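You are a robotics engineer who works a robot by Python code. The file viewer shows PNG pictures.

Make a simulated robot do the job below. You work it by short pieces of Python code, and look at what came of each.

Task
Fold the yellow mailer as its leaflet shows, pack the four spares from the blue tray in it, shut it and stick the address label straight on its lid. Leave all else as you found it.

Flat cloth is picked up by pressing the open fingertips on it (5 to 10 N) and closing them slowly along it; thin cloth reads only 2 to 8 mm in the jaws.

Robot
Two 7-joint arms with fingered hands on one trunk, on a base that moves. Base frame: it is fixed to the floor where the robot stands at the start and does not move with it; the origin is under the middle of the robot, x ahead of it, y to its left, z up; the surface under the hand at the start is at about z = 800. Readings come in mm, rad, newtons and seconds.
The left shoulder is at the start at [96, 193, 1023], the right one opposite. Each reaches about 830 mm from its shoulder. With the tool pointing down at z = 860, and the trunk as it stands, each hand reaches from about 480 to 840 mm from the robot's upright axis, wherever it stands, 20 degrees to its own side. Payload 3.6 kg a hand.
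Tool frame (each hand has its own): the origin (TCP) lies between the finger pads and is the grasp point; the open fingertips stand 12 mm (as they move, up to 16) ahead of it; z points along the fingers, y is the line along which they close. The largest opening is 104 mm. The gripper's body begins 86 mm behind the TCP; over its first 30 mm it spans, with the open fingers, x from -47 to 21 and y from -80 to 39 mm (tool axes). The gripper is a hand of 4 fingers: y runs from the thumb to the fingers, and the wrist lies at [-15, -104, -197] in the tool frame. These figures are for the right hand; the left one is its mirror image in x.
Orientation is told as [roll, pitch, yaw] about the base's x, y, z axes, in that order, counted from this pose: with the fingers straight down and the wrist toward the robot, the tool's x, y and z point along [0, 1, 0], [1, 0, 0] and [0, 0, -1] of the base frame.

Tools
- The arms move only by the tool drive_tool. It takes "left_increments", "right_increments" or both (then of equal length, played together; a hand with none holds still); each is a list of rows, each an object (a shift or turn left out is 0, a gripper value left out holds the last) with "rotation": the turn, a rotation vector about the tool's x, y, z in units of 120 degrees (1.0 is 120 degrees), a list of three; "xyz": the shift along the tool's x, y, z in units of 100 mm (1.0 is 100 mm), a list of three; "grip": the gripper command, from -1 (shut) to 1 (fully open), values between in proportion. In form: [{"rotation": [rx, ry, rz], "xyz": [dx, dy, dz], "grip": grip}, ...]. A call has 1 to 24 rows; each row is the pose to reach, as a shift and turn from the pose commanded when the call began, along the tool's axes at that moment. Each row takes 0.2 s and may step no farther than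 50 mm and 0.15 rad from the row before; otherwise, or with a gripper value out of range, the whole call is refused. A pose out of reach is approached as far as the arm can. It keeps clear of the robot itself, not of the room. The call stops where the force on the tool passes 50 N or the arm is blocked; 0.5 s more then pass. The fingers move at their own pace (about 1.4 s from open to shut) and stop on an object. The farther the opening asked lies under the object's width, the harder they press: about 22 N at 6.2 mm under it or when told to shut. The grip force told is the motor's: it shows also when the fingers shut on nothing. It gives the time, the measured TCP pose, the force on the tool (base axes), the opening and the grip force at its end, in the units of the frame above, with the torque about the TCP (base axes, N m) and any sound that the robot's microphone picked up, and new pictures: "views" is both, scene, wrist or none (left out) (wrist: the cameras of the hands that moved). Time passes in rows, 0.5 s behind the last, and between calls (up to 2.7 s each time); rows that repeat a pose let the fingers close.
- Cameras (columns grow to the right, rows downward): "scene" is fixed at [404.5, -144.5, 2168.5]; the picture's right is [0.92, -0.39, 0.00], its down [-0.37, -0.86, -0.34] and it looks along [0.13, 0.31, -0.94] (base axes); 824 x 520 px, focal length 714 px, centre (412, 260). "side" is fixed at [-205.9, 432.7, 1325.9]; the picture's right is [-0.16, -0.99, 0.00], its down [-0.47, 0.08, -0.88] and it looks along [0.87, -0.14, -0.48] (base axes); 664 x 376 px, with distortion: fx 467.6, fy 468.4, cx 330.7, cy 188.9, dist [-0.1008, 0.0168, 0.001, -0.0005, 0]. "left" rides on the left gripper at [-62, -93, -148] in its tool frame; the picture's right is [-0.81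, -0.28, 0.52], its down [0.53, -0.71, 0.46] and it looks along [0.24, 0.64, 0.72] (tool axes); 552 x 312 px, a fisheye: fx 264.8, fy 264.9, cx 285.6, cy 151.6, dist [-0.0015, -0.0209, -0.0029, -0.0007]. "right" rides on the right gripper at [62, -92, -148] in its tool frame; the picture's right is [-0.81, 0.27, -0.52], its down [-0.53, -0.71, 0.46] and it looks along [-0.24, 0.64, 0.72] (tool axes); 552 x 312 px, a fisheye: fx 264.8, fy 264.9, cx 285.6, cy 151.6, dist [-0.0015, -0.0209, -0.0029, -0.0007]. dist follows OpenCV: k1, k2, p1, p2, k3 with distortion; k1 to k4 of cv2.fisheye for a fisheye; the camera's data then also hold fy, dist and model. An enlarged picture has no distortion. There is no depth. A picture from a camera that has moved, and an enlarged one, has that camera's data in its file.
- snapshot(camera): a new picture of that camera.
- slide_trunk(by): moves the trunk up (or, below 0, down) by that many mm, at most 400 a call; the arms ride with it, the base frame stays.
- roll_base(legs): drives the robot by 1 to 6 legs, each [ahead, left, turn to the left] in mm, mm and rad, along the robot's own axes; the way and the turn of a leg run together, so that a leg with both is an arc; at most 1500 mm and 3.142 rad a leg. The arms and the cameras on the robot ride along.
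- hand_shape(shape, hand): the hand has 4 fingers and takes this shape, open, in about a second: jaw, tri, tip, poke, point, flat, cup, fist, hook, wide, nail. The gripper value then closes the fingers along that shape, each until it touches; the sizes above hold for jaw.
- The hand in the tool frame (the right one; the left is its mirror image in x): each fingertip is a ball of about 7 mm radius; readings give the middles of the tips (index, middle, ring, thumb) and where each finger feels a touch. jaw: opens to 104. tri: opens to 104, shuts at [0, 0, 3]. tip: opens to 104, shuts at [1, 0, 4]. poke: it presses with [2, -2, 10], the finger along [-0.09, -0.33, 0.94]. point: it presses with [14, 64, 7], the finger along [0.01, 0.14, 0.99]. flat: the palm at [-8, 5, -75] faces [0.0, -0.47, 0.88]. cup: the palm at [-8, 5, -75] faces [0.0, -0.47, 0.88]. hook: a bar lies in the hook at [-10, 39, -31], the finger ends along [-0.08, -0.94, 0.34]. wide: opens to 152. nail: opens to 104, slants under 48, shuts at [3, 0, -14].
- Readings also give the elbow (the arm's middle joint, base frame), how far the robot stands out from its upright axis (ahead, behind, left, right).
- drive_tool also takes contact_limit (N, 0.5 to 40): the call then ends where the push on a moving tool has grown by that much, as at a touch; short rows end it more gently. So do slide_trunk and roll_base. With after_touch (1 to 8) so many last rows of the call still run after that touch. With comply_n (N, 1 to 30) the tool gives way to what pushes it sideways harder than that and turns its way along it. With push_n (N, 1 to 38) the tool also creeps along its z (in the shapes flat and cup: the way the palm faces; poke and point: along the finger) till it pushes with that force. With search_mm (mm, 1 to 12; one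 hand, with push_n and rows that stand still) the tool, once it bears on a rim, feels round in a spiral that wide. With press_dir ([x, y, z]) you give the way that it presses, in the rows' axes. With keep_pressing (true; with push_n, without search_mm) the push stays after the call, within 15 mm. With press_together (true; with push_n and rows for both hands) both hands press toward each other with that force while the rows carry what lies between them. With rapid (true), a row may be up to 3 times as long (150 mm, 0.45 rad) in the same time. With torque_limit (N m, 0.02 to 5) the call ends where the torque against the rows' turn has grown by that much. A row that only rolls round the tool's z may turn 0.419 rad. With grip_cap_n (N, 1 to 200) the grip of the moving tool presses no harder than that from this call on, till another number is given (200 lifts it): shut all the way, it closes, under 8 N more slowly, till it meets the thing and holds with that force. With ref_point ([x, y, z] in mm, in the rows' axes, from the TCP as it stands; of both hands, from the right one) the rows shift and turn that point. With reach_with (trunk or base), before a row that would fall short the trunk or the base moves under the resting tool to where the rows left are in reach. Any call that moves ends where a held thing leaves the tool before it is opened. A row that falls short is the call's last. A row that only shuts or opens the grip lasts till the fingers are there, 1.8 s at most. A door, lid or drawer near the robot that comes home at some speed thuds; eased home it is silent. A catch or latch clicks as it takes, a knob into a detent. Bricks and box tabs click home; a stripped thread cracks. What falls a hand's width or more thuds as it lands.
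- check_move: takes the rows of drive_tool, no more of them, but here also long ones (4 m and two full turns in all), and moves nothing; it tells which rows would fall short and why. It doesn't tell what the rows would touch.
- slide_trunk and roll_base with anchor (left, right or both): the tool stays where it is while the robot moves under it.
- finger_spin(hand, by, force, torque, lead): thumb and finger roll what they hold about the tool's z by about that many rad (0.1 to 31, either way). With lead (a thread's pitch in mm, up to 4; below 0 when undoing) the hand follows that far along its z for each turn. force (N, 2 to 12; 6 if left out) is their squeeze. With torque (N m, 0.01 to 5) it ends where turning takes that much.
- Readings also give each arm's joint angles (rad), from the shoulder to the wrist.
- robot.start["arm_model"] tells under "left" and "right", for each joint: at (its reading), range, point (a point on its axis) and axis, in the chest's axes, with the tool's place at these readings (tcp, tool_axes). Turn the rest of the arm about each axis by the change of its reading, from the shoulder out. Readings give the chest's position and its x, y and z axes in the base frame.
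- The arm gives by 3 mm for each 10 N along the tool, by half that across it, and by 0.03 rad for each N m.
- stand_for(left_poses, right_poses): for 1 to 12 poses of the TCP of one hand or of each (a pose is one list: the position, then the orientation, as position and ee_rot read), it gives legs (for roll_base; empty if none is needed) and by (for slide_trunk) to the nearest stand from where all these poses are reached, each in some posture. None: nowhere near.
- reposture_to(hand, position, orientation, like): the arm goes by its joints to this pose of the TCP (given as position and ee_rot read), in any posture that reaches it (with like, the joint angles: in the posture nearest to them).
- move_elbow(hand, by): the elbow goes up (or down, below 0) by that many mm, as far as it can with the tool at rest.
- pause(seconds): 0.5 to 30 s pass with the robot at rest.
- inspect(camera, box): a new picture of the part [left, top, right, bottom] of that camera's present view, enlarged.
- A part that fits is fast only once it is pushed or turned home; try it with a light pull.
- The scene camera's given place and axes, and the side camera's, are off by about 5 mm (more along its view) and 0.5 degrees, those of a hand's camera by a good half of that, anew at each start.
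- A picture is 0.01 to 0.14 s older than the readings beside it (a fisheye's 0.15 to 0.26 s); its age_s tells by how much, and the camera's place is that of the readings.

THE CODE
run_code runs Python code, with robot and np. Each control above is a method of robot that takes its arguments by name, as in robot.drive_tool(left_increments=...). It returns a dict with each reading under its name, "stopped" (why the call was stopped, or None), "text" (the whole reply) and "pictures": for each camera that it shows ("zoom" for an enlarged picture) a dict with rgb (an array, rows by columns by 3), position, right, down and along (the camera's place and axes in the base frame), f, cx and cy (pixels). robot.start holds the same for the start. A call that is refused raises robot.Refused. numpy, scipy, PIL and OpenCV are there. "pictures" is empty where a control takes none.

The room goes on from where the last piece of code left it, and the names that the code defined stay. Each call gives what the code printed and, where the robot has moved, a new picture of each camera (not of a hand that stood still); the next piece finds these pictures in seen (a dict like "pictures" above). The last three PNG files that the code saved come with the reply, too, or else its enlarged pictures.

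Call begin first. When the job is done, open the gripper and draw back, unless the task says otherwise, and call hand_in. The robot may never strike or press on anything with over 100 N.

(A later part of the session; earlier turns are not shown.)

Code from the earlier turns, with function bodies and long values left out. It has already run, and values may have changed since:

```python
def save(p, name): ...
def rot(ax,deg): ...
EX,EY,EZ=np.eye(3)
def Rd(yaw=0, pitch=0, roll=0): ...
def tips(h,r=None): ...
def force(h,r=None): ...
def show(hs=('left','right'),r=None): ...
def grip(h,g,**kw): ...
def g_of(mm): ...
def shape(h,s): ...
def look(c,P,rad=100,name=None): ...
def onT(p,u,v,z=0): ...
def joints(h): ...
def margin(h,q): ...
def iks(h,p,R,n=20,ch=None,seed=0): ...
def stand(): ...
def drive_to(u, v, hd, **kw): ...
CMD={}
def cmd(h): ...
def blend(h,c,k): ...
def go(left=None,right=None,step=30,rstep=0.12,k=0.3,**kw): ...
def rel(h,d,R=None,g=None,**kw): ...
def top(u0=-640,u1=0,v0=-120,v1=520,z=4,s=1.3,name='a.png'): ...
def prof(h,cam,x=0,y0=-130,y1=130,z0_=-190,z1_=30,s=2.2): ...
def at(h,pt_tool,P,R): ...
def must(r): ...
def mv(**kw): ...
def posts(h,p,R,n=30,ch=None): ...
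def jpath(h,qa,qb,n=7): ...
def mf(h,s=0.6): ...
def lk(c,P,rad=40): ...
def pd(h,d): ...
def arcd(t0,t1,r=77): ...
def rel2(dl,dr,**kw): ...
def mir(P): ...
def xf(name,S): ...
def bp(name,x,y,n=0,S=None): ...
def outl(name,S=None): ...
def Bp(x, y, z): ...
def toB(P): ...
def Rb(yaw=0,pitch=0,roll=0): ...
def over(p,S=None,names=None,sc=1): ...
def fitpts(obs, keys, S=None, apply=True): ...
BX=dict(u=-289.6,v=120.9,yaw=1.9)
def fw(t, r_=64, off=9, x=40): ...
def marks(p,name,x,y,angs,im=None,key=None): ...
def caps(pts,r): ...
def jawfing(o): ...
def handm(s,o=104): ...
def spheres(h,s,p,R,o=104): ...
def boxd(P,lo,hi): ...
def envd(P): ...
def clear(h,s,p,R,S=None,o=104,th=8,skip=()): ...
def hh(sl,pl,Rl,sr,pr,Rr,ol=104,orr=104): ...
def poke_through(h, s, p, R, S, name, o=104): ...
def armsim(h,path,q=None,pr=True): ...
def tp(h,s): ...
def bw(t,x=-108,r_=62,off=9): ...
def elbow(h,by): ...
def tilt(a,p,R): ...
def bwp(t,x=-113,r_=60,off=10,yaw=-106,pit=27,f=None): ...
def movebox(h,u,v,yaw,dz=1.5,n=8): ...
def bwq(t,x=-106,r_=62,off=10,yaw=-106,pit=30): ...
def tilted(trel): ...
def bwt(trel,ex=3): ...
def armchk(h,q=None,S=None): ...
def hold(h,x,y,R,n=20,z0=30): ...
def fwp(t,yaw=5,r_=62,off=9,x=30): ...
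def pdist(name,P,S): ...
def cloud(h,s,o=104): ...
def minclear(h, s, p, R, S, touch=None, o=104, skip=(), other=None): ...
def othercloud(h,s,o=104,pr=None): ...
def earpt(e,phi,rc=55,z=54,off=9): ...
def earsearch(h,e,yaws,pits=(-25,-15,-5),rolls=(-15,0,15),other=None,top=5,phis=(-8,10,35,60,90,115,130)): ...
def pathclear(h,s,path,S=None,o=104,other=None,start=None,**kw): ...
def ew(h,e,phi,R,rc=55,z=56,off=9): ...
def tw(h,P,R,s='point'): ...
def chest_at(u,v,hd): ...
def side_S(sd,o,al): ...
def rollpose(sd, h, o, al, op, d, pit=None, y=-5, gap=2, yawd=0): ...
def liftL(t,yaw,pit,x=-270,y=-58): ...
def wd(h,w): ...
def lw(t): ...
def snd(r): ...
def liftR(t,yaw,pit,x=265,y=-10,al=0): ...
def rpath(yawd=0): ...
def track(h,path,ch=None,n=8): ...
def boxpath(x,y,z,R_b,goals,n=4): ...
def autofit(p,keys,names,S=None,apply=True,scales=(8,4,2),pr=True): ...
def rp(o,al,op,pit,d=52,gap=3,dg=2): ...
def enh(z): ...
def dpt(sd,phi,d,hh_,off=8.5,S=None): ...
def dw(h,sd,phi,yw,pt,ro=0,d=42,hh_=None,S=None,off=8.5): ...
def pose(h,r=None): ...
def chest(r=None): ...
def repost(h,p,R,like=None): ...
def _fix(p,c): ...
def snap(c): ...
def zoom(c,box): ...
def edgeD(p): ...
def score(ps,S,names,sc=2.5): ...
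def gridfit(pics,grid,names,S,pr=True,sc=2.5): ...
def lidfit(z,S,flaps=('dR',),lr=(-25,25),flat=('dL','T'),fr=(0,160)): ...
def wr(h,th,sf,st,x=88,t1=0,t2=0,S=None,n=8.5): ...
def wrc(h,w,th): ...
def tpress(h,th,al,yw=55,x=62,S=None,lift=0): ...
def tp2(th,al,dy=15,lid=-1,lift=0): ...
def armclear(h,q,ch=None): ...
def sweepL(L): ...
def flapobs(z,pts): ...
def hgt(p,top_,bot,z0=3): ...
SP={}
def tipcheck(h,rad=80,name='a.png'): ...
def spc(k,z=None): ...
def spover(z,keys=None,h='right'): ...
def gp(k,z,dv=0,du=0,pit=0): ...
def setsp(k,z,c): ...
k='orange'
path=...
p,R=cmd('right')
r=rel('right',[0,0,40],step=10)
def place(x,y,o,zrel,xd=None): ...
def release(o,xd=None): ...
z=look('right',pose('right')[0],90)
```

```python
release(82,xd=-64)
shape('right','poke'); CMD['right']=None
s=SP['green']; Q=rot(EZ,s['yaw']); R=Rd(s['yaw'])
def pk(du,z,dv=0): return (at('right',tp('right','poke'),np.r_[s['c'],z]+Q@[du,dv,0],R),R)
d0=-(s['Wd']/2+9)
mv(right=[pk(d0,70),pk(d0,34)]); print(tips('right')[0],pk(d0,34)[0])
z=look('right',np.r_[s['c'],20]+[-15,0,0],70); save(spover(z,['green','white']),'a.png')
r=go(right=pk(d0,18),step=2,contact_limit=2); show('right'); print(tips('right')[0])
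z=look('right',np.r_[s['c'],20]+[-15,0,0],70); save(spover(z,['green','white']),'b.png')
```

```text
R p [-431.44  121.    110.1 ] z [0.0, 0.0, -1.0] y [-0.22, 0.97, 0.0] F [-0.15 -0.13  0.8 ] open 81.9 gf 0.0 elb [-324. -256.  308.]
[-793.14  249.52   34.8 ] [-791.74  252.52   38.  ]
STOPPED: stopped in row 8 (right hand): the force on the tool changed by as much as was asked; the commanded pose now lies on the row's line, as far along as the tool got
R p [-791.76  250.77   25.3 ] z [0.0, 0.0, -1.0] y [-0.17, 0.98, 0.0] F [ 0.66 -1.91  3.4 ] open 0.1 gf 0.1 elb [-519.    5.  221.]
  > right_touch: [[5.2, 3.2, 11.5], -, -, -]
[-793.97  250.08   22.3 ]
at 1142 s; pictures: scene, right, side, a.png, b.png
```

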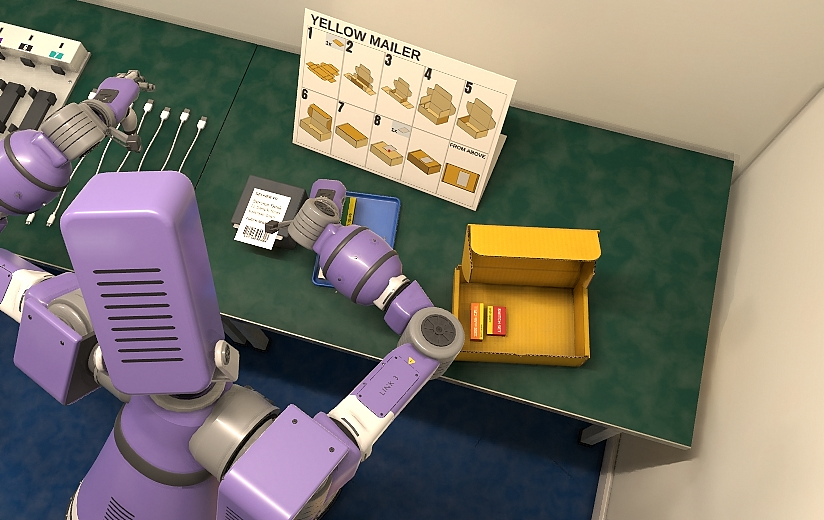

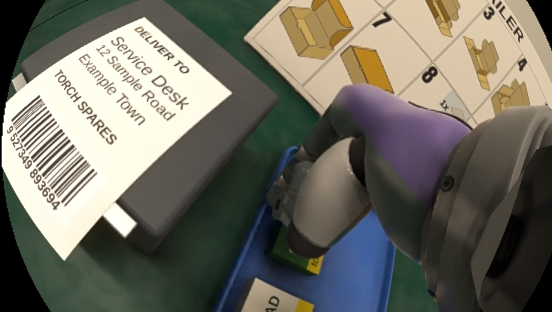

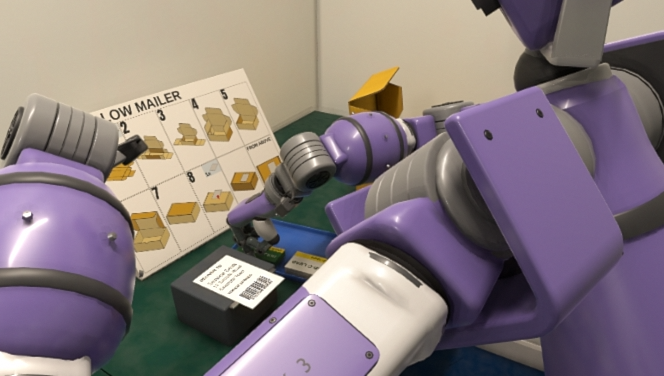

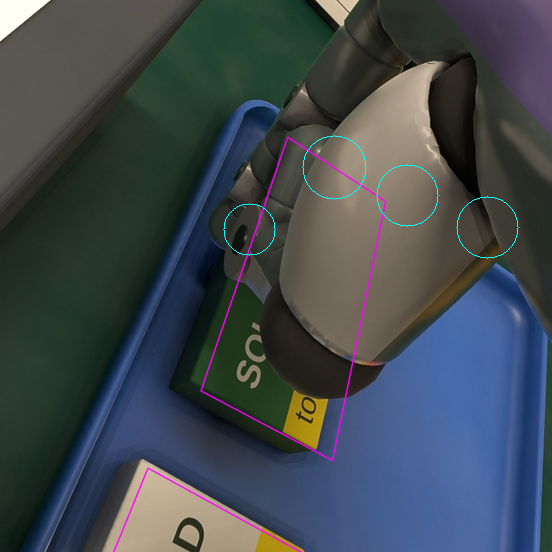

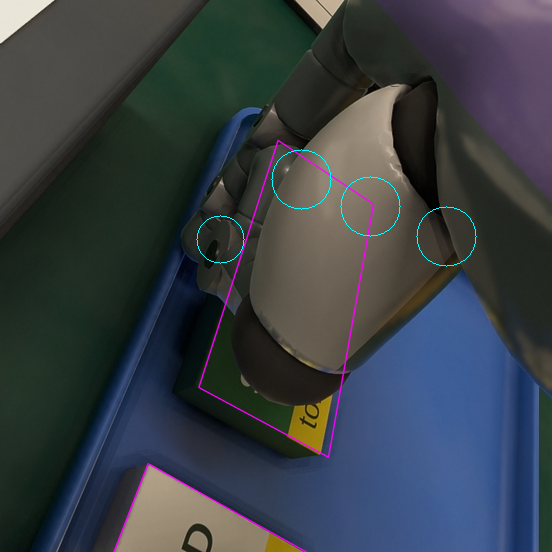

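```python
r=go(right=[pk(d0+2,22,2),pk(d0+7,21,2),pk(d0+13,17,2),pk(d0+20,15,2),pk(d0+58,15,2)],step=4,contact_limit=4); show('right')
p,R_=cmd('right'); mv(right=[(p-Q@[6,0,0]+[0,0,8],R_),(p-Q@[6,0,0]+[0,0,70],R_),(np.array([-620,130,125.]),Rb())]); shape('right','tri'); CMD['right']=None
zs=look('scene',[-720,222,15],135); save(spover(zs,['green','white'],None),'b.png')
```

```text
R p [-735.41  263.18   17.3 ] z [-0.0, -0.0, -1.0] y [-0.16, 0.99, -0.0] F [0.68 0.43 0.9 ] open 0.1 gf 0.0 elb [-479.  -15.  220.]
at 1150 s; pictures: scene, right, side, b.png
```

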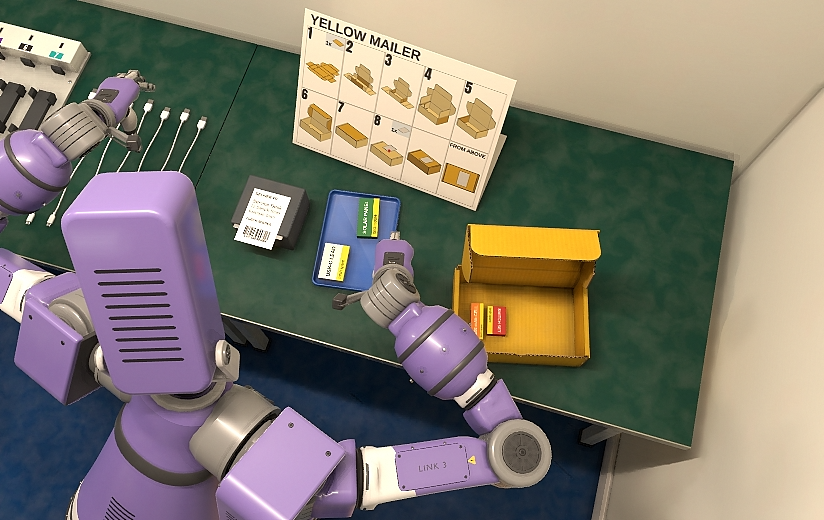

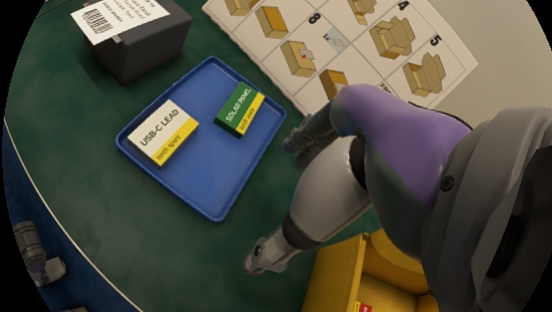

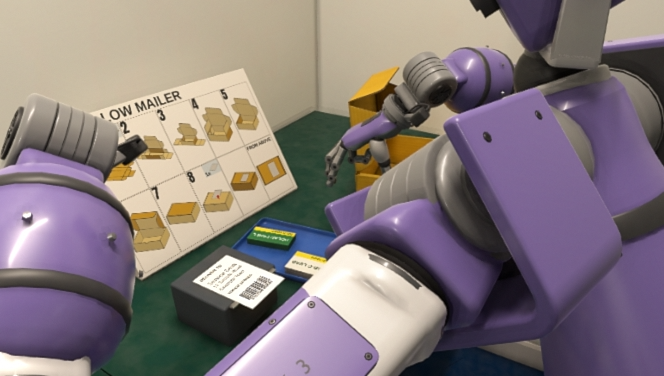

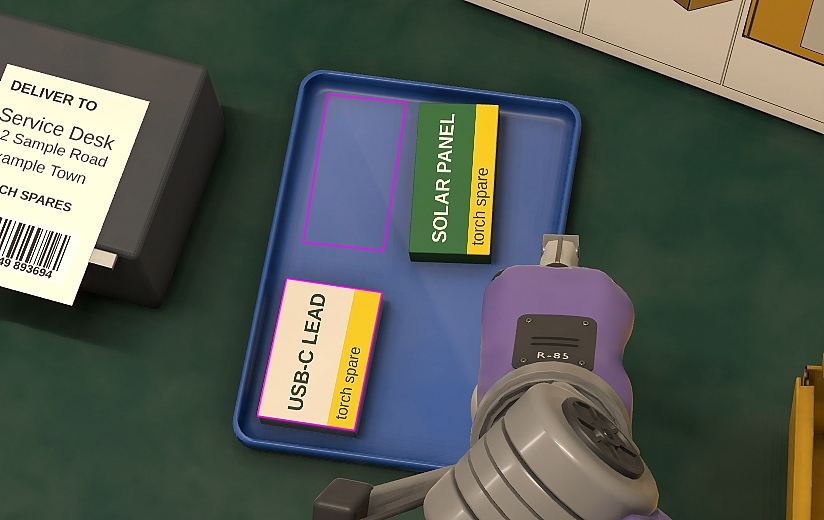

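```python
setsp('green',zs,[(419,102),(499,105),(490,255),(410,253)])
k='green'; o=102; grip('right',g_of(o))
mv(right=[gp(k,70,dv=-5),gp(k,34,dv=-5)])
r=go(right=gp(k,20,dv=-5),step=2,contact_limit=2.5); show('right'); print(tips('right').round(0))
zt_=pose('right')[0][2]-3
z=look('side',np.r_[SP[k]['c'],20],50); save(spover(z,[k]),'b.png')
r=go(right=[gp(k,zt_+0.5,dv=-7),gp(k,zt_,dv=-12),gp(k,18,dv=-19),gp(k,15,dv=-30)],step=3,contact_limit=3); show('right')
z=look('side',np.r_[SP[k]['c'],20]+[0,-15,0],55); save(spover(z,[k]),'c.png')
```

```text
green [-713.3  270.5] 14.1
R p [-712.81  267.42   23.1 ] z [0.0, 0.01, -1.0] y [-0.24, 0.97, 0.0] F [ 0.2  -0.09  0.9 ] open 102.1 gf 0.0 elb [-464.  -19.  226.]
  > right_touch: [[8.9, 56.9, 10.0], [-9.1, 56.8, 9.8], -, -]
[[-736.  320.   19.]
 [-718.  326.   20.]
 [-688.  266.   78.]
 [-699.  210.   20.]]
R p [-707.51  241.93   19.1 ] z [0.0, 0.01, -1.0] y [-0.24, 0.97, 0.0] F [0.68 1.07 0.2 ] open 102.6 gf 0.1 elb [-453.  -40.  222.]
at 1157 s; pictures: scene, right, side, b.png, c.png
```

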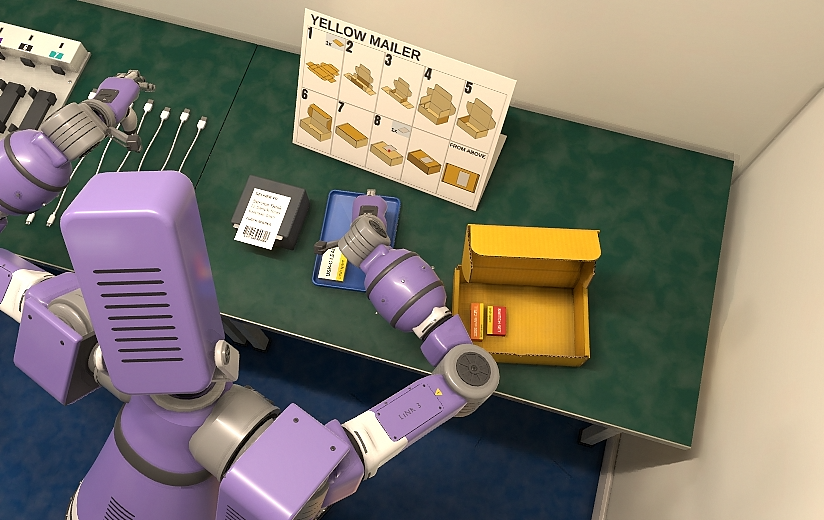

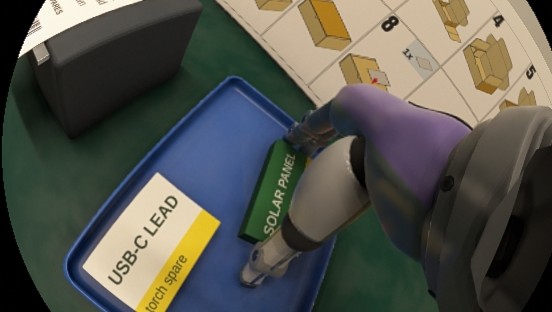

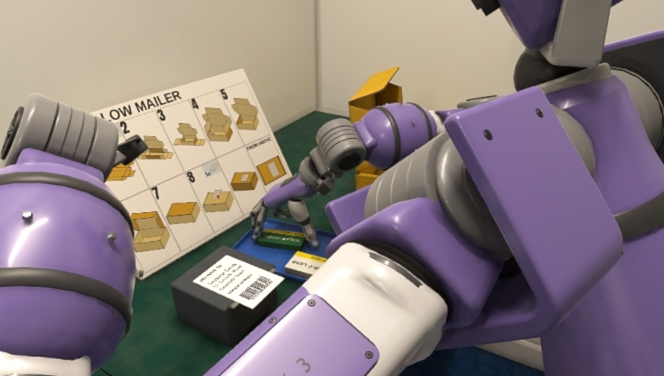

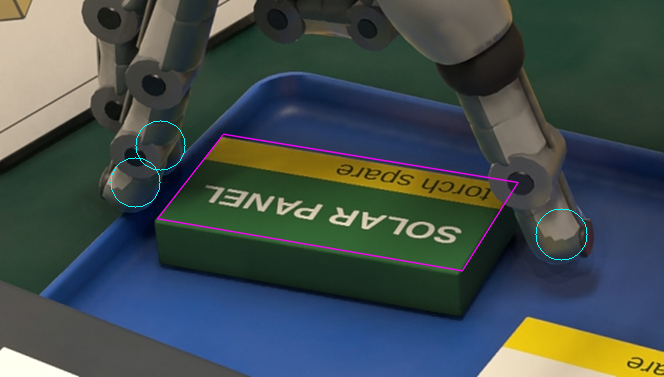

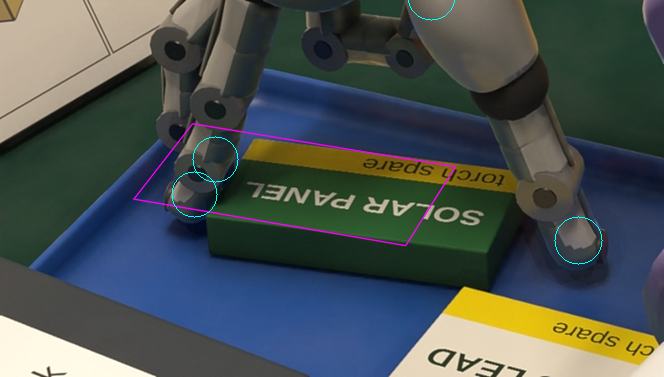

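```python
import inspect as _i
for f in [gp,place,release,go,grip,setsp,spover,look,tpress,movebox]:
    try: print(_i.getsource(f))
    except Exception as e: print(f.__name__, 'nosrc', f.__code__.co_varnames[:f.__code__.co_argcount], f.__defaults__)
print(SP); print(BX)
print(pose('right'))
```

```text
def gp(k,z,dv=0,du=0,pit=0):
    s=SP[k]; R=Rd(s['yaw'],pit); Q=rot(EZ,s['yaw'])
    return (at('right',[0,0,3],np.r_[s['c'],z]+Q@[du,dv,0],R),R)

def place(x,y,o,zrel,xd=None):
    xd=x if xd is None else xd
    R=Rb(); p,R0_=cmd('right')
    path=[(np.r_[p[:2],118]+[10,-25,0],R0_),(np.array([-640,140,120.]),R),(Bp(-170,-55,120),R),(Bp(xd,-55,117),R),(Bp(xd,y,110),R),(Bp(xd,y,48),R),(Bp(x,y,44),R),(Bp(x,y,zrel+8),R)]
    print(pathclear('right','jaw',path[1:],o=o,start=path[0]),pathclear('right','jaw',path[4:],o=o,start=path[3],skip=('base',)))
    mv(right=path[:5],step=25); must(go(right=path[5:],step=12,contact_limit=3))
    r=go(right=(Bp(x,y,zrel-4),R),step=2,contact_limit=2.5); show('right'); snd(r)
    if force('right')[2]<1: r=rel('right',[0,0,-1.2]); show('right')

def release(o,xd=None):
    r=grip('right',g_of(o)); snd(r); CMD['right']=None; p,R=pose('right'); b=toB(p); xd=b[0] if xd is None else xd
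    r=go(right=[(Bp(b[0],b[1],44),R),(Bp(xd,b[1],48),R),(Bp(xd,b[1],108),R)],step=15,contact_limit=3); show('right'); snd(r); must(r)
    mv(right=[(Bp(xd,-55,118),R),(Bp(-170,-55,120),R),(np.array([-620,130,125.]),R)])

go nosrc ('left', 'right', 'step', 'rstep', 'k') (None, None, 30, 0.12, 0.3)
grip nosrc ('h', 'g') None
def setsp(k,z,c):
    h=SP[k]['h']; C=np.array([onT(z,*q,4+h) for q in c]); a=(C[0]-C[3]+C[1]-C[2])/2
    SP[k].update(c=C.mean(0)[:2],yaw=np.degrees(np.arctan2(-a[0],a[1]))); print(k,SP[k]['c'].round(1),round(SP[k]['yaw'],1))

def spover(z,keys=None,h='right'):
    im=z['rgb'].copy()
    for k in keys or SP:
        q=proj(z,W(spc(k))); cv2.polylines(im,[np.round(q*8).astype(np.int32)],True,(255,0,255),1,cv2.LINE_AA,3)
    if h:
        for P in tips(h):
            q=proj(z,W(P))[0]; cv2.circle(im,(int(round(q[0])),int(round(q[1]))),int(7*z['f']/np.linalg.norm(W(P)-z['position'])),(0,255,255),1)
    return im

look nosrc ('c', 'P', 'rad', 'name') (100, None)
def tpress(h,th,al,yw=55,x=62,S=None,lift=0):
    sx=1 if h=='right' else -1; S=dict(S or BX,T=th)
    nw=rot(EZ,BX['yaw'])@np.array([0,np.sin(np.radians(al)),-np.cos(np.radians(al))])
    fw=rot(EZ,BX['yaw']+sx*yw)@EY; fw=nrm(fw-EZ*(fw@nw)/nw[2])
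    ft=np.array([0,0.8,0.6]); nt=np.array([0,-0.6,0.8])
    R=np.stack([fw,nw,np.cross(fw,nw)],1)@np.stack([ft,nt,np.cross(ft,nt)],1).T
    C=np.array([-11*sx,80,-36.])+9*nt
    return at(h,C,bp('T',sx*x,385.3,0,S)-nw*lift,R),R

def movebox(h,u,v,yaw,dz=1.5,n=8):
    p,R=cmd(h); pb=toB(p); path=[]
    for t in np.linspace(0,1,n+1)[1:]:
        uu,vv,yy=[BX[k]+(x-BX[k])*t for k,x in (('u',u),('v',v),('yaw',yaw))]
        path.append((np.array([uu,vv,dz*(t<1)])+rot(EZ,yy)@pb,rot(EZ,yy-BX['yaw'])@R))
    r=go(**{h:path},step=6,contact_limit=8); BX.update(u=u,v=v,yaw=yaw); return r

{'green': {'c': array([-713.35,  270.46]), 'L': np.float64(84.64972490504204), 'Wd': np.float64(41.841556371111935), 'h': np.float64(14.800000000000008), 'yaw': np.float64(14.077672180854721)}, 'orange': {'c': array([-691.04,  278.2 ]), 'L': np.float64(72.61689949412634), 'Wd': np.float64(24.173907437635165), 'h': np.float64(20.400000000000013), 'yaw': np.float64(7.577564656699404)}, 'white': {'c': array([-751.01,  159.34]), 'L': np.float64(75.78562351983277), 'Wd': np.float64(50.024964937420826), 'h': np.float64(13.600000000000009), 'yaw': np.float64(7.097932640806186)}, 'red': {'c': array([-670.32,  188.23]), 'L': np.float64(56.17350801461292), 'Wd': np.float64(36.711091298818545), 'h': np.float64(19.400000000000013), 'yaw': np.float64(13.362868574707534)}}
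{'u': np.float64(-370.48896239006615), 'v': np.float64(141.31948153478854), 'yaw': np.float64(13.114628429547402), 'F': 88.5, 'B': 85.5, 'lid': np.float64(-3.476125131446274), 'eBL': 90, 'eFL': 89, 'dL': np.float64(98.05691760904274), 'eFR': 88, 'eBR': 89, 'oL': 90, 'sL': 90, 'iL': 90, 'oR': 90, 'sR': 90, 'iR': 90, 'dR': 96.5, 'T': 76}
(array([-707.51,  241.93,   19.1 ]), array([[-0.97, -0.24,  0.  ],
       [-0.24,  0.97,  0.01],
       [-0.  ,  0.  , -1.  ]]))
at 1157 s; pictures: none, as the robot has not moved
```

```python
print(tips('right'))
z=look('right',[-712,260,12],90); a=spover(z,['green'])
z2=look('scene',[-712,230,12],150); b=spover(z2,['green','white'])
from PIL import Image
Image.fromarray(a).save('a.png'); Image.fromarray(b).save('b.png')
z3=look('side',[-712,230,12],150); Image.fromarray(spover(z3,['green','white'])).save('c.png')
```

```text
[[-730.36  294.99   15.45]
 [-712.9   300.6    15.63]
 [-682.38  240.72   74.46]
 [-693.84  184.55   15.5 ]]
at 1157 s; pictures: a.png, b.png, c.png
```

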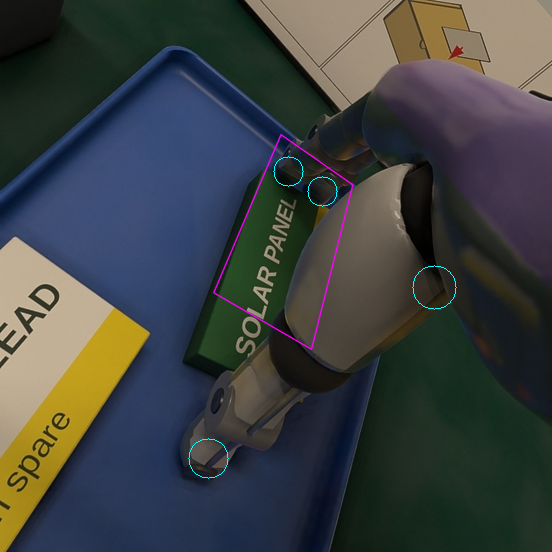

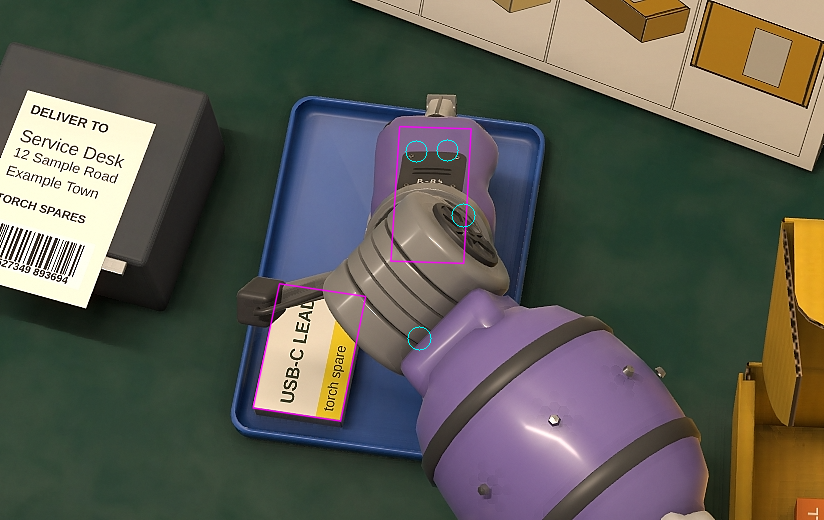

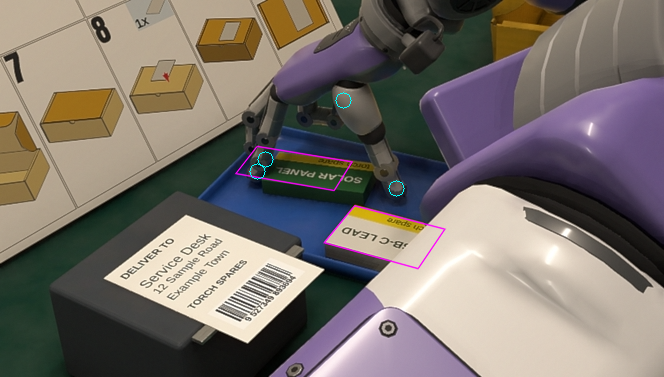

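```python
p,R=gp('green',13,dv=-23)
r=go(right=(p,R),step=4,contact_limit=3); show('right'); print(r['stopped'])
r=go(right=[(p,R,g_of(88)),(p,R,-1)],grip_cap_n=10); r=grip('right',-1); print(r['text'][:900])
z=look('right',[-712,250,12],90); Image.fromarray(z['rgb']).save('a.png')
```

```text
R p [-706.88  248.76   15.9 ] z [-0.01, 0.0, -1.0] y [-0.24, 0.97, 0.0] F [ 0.11  0.34 -0.7 ] open 102.6 gf 0.0 elb [-450.  -36.  219.]
None
t: 1159.4
left_position: [222.8, 700.5, 1010.6]
left_ee_rot: [0.003, -0.175, 1.063]
left_contact_force: [-0.3, 0.3, 0.2]
left_mean force: [0.05, -0.07, 0.19]
left_wrist_torque: [0.0, 0.0, 0.0]
left_opening: 99.0
left_gripper_force: 0.0
left_shape: jaw
left_fingertips: [[-6.4, 58.8, 3.4], [11.3, 58.7, 4.1], [27.5, 58.8, -0.1], [0.2, -59.5, 2.2]]
left_joint angles: [2.899, 1.922, -2.03, 2.306, 0.932, -1.456, 0.873]
left_elbow: [-119.4, 534.5, 1074.3]
right_position: [537.5, 409.0, 816.6]
right_ee_rot: [0.005, -0.004, 1.132]
right_contact_force: [-0.3, 0.3, 0.1]
right_mean force: [-0.06, -0.19, 0.0]
right_wrist_torque: [0.0, 0.02, 0.0]
right_opening: 87.1
right_gripper_force: 10.2
right_shape: tri
right_fingertips: [[7.9, 49.8, 5.9], [-8.5, 47.1, 4.9], [-25.1, -6.6, -62.6], [0.8, -47.5, 3.3]]
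right_touch: [[7.2, 41.8, -0.8], [-9.1, 43.3, 3.5], -, [0.5, -42.4, 1.5]]
right_joint angles: [1.65
at 1159 s; pictures: scene, right, side, a.png
```

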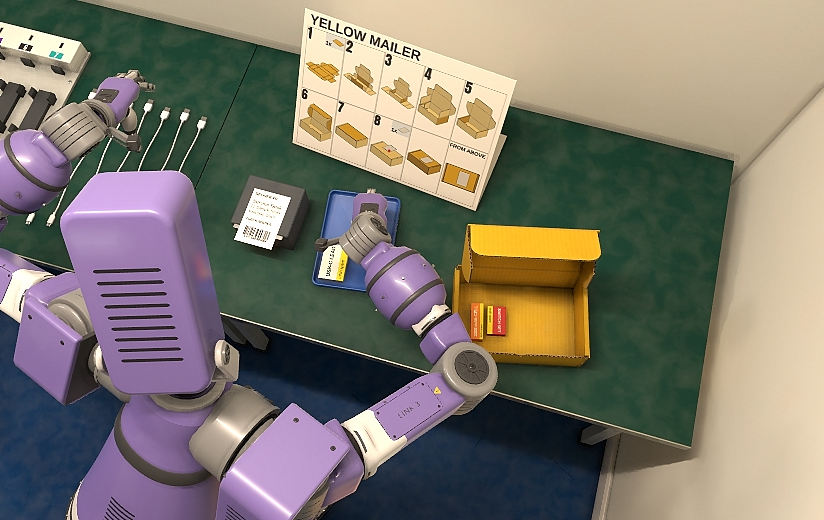

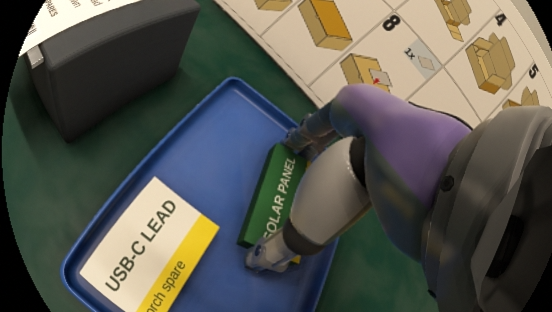

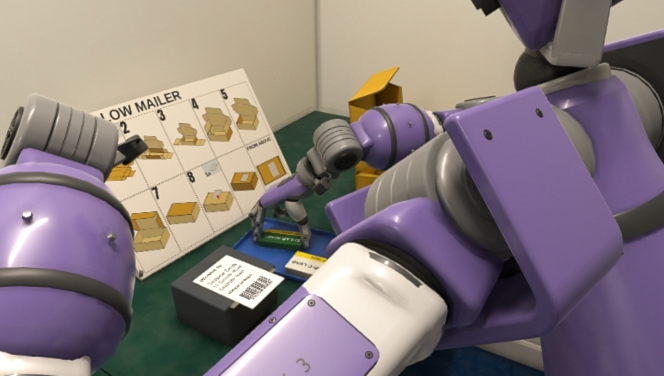

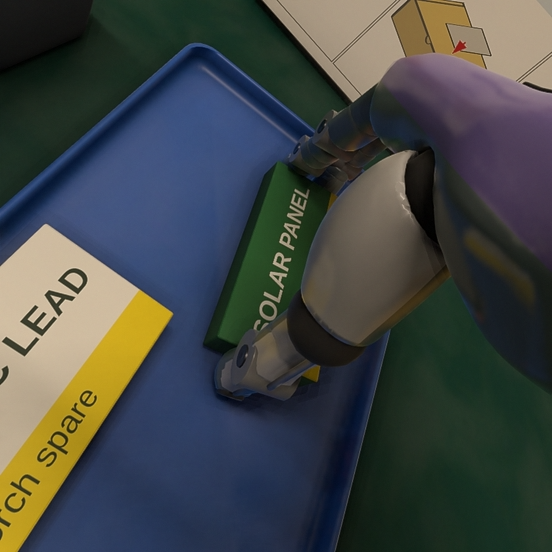

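```python
p,R=cmd('right')
r=go(right=[(p+[0,0,20],R)],step=8); r=go(right=[(p+[0,-10,70],R)],step=15); show('right'); print(r['stopped'])
z=look('right',pose('right')[0],90); Image.fromarray(z['rgb']).save('a.png')
z=look('side',pose('right')[0],90); Image.fromarray(z['rgb']).save('b.png')
```

```text
R p [-707.79  239.12   82.8 ] z [0.0, -0.0, -1.0] y [-0.24, 0.97, -0.0] F [ 0.18 -0.37 -0.4 ] open 85.5 gf 9.3 elb [-444.  -28.  256.]
  > right_touch: [[8.8, 42.1, -0.7], [-8.3, 43.2, 4.5], -, [-0.1, -41.5, 1.9]]
None
at 1162 s; pictures: scene, right, side, a.png, b.png
```

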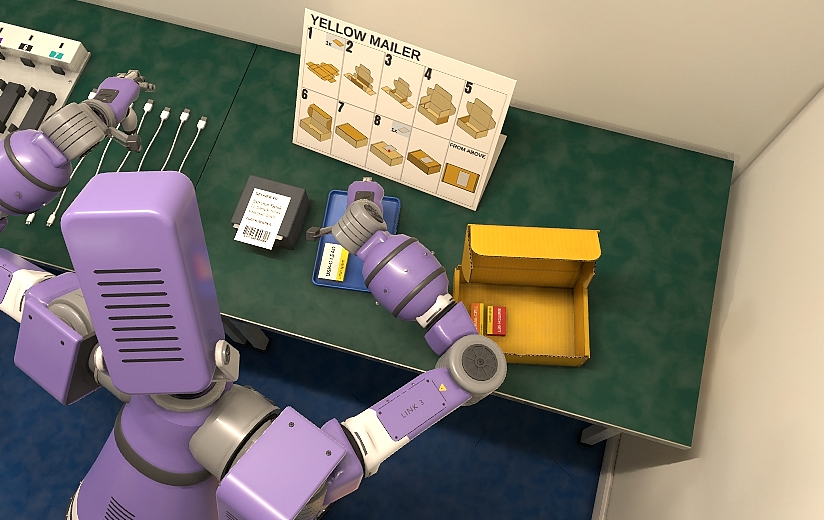

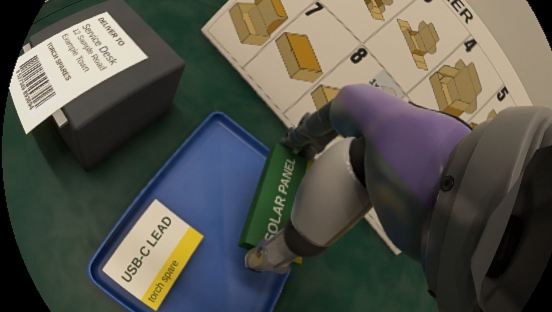

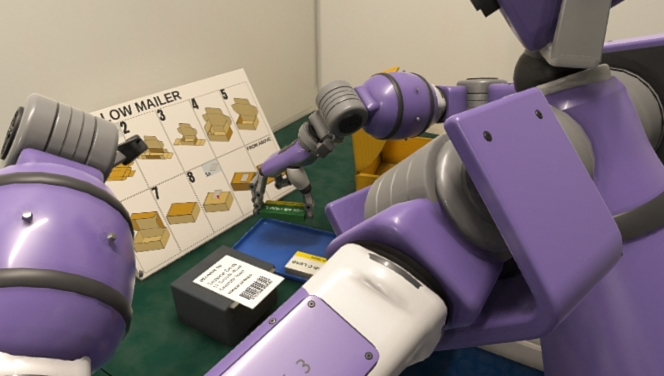

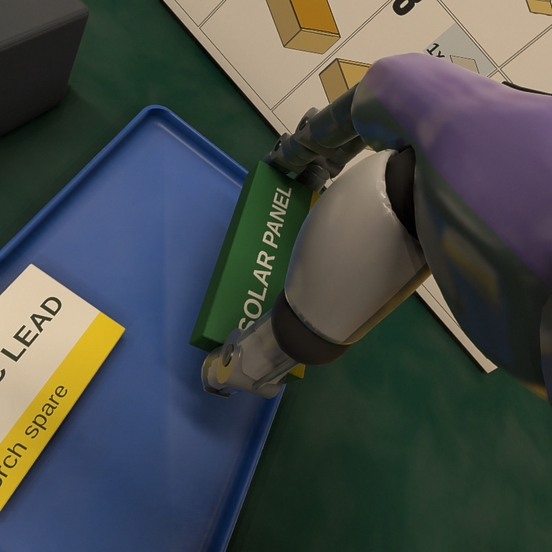

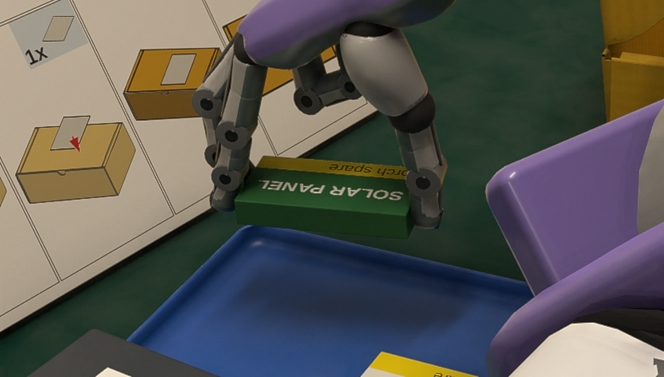

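```python
place(7,-8,86,16)
z=look('right',pose('right')[0],110); Image.fromarray(z['rgb']).save('a.png')
```

```text
(9.5, 'index', 'base', 71, 72) (13.0, 'index', 'table', 17, 18)
STOPPED: stopped in row 7 (right hand): the force on the tool changed by as much as was asked; the commanded pose now lies on the row's line, as far along as the tool got
R p [-361.87  135.54   15.5 ] z [0.0, 0.0, -1.0] y [-0.23, 0.97, 0.0] F [-1.64 -0.05  1.5 ] open 86.0 gf 10.1 elb [-329. -245.  284.]
  > right_touch: [[9.3, 42.9, -1.1], [-9.7, 43.2, 4.7], -, [-0.1, -42.4, 1.8]]
   TXT ["stopped in row 7 (right hand): the force on the tool changed by as much as was asked; the commanded pose now lies on the row's line, as far along as the tool got"]
at 1172 s; pictures: scene, right, side, a.png
```

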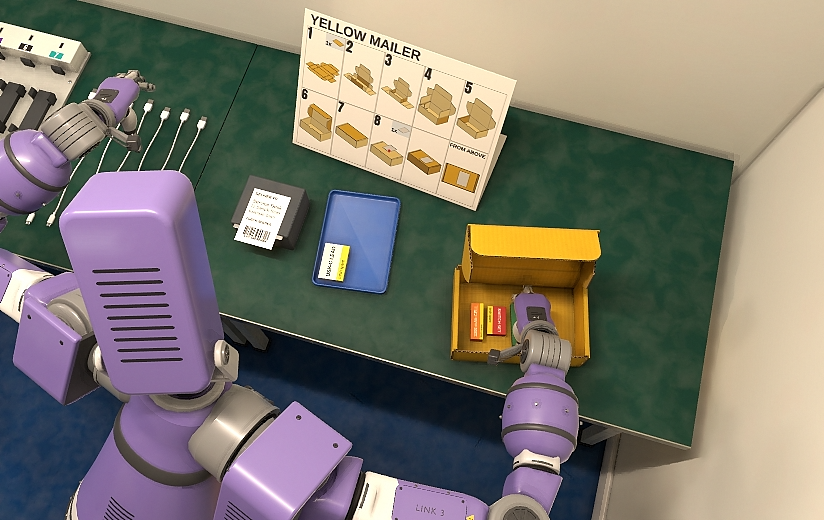

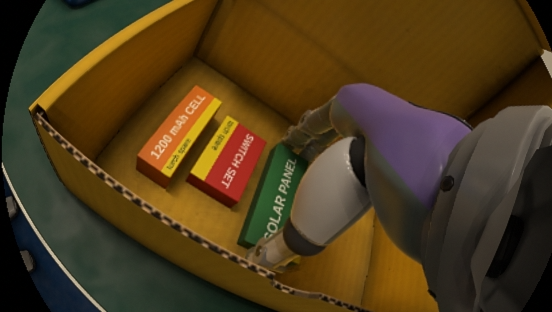

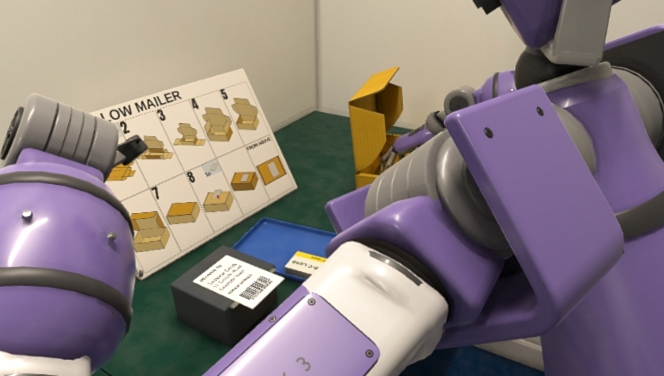

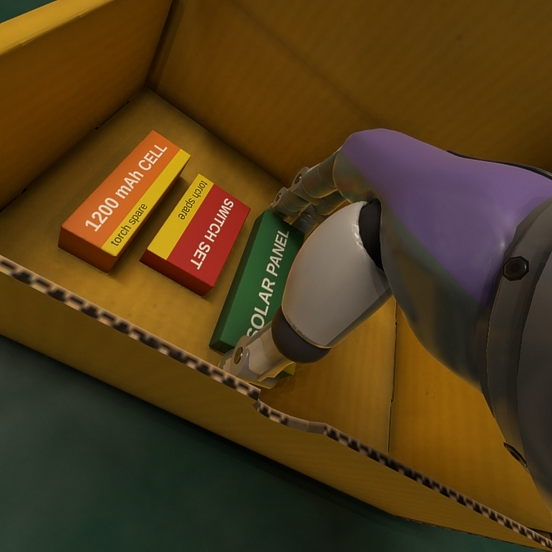

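```python
release(94)
p,R=gp('white',70,dv=3)
mv(right=[(p,R,g_of(94))]); show('right')
z=look('right',[-751,159,15],80); Image.fromarray(spover(z,['white'])).save('a.png'); WZ=z
z=look('scene',Bp(0,0,60),190); Image.fromarray(z['rgb']).save('b.png')
```

```text
R p [-362.17  134.    108.9 ] z [0.01, 0.0, -1.0] y [-0.22, 0.97, 0.0] F [-0.01 -0.14 -1.  ] open 94.3 gf 0.1 elb [-329. -251.  308.]
R p [-752.28  160.76   75.2 ] z [-0.0, -0.0, -1.0] y [-0.13, 0.99, 0.0] F [-0.25 -0.33  0.1 ] open 94.3 gf 0.0 elb [-456.  -28.  229.]
at 1183 s; pictures: scene, right, side, a.png, b.png
```

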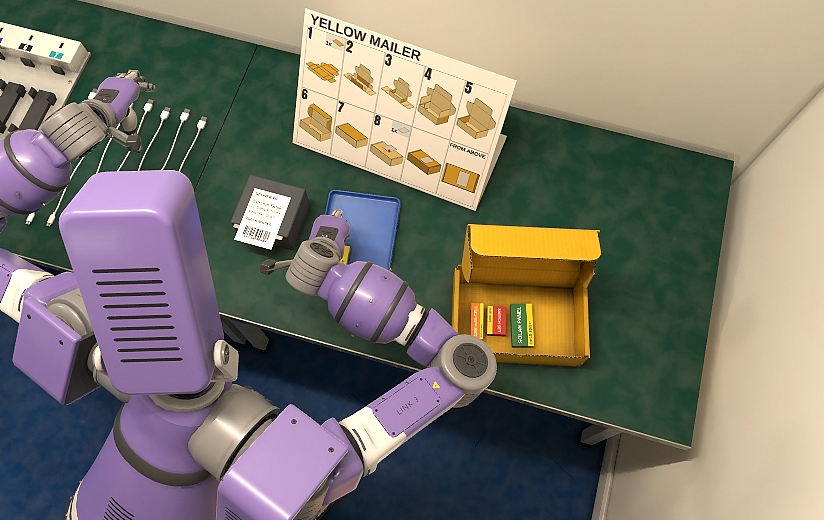

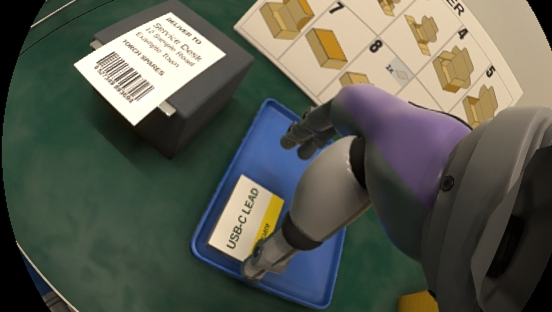

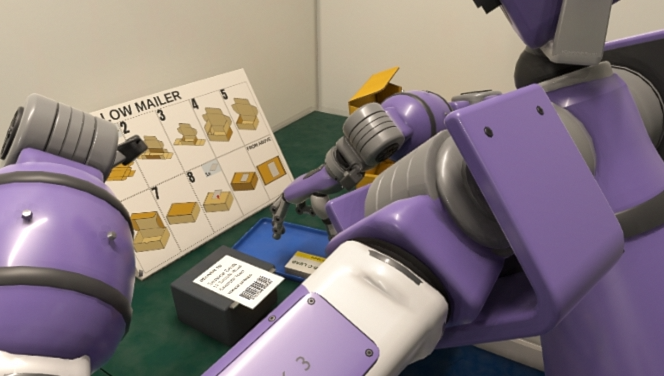

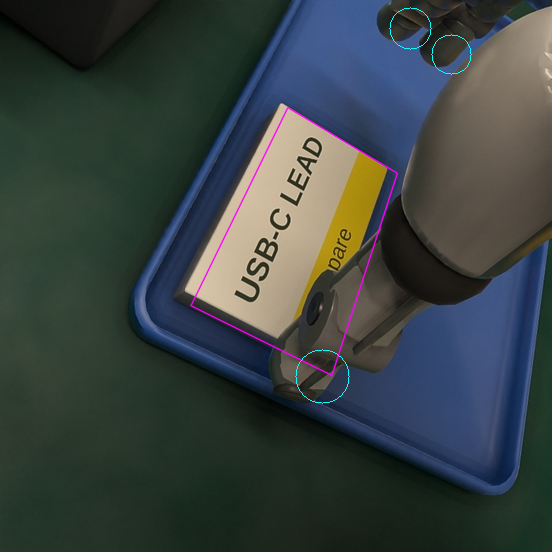

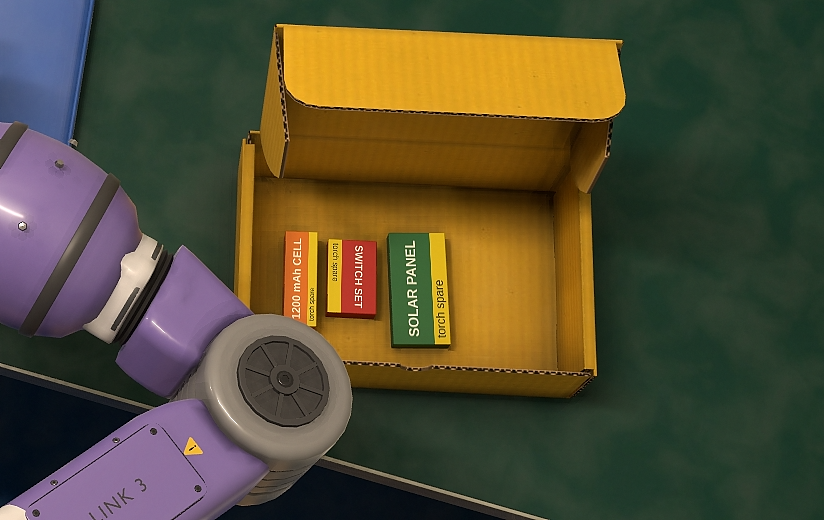

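```python
for zz in (18,20):
    C=[onT(WZ,*q,zz) for q in [(281,103),(390,166),(184,292)]]; print(np.round(C,1), ((C[1]+C[2])/2).round(1))
print(spc('white').round(1))
```

```text
[[-783.5  192.7   18. ]
 [-735.   199.6   18. ]
 [-775.1  120.3   18. ]] [-755.1  159.9   18. ]
[[-783.7  191.4   20. ]
 [-735.7  198.3   20. ]
 [-775.4  119.7   20. ]] [-755.6  159.    20. ]
[[-780.5  193.9   16.6]
 [-730.9  200.    16.6]
 [-721.5  124.8   16.6]
 [-771.1  118.6   16.6]]
at 1183 s; pictures: none, as the robot has not moved
```

```python
SP['white']['c']=np.array([-754.,159.7])
p,R=gp('white',32,dv=5.5); must(go(right=(p,R),step=10,contact_limit=3))
p,R=gp('white',17,dv=5.5); r=go(right=(p,R),step=2,contact_limit=1.5); show('right'); print(tips('right'))
z=look('right',[-751,140,15],70); Image.fromarray(spover(z,['white'])).save('a.png')
```

```text
STOPPED: stopped in row 8 (right hand): the force on the tool changed by as much as was asked; the commanded pose now lies on the row's line, as far along as the tool got
R p [-755.48  165.64   24.8 ] z [-0.0, -0.0, -1.0] y [-0.13, 0.99, -0.0] F [0.18 0.41 0.8 ] open 94.4 gf 0.1 elb [-460.  -40.  202.]
  > right_touch: [-, -, -, [-0.3, -54.8, 10.0]]
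[[-771.01  216.68   20.98]
 [-753.83  220.29   20.01]
 [-730.38  161.85   80.71]
 [-748.72  111.15   21.56]]
at 1187 s; pictures: scene, right, side, a.png
```

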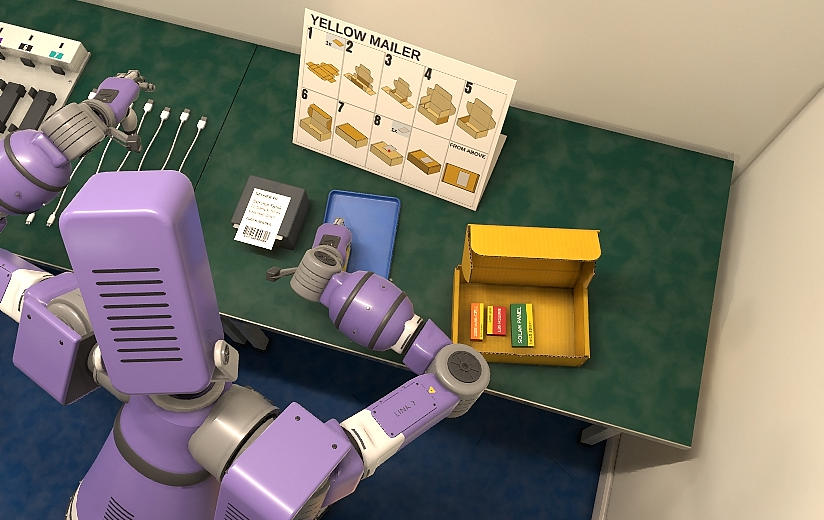

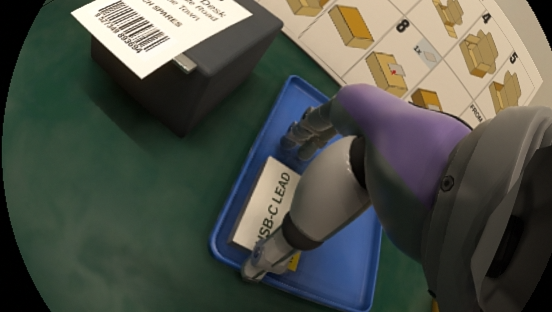

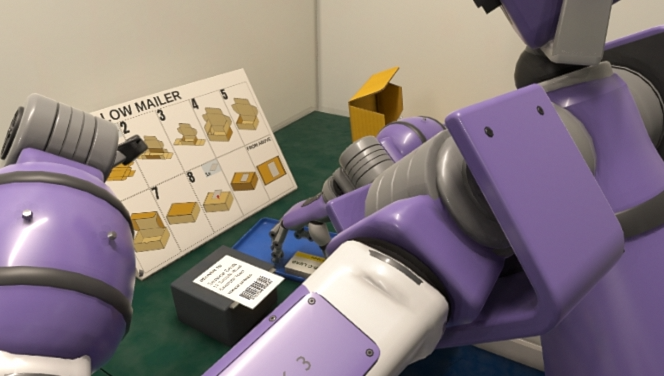

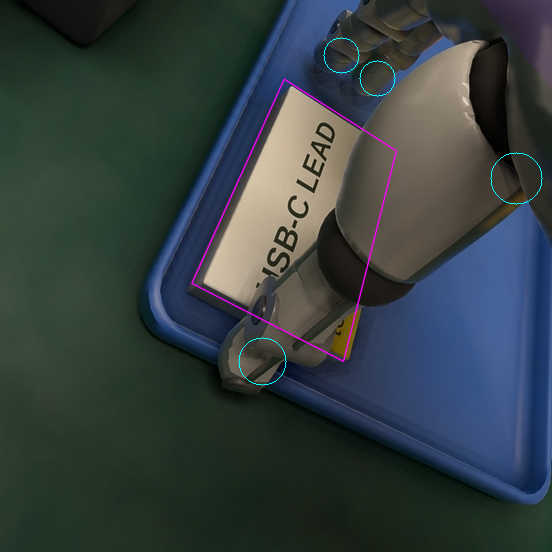

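```python
path=[gp('white',21.5,dv=8),gp('white',20,dv=12),gp('white',17.5,dv=17),gp('white',16,dv=26)]
r=go(right=path,step=2.5,contact_limit=2.5); show('right'); print(tips('right'))
z=look('right',[-755,170,15],80); Image.fromarray(spover(z,['white'])).save('a.png')
```

```text
STOPPED: stopped in row 7 (right hand): the force on the tool changed by as much as was asked; the commanded pose now lies on the row's line, as far along as the tool got
R p [-754.51  175.21   21.9 ] z [0.0, -0.0, -1.0] y [-0.12, 0.99, -0.0] F [ 0.53 -0.34  2.8 ] open 92.7 gf 0.0 elb [-467.  -35.  203.]
  > right_touch: [-, -, -, [3.2, -62.6, 8.3]]
[[-769.6   226.36   17.85]
 [-752.38  229.83   17.02]
 [-729.9   171.33   78.02]
 [-746.82  119.52   20.23]]
at 1189 s; pictures: scene, right, side, a.png
```

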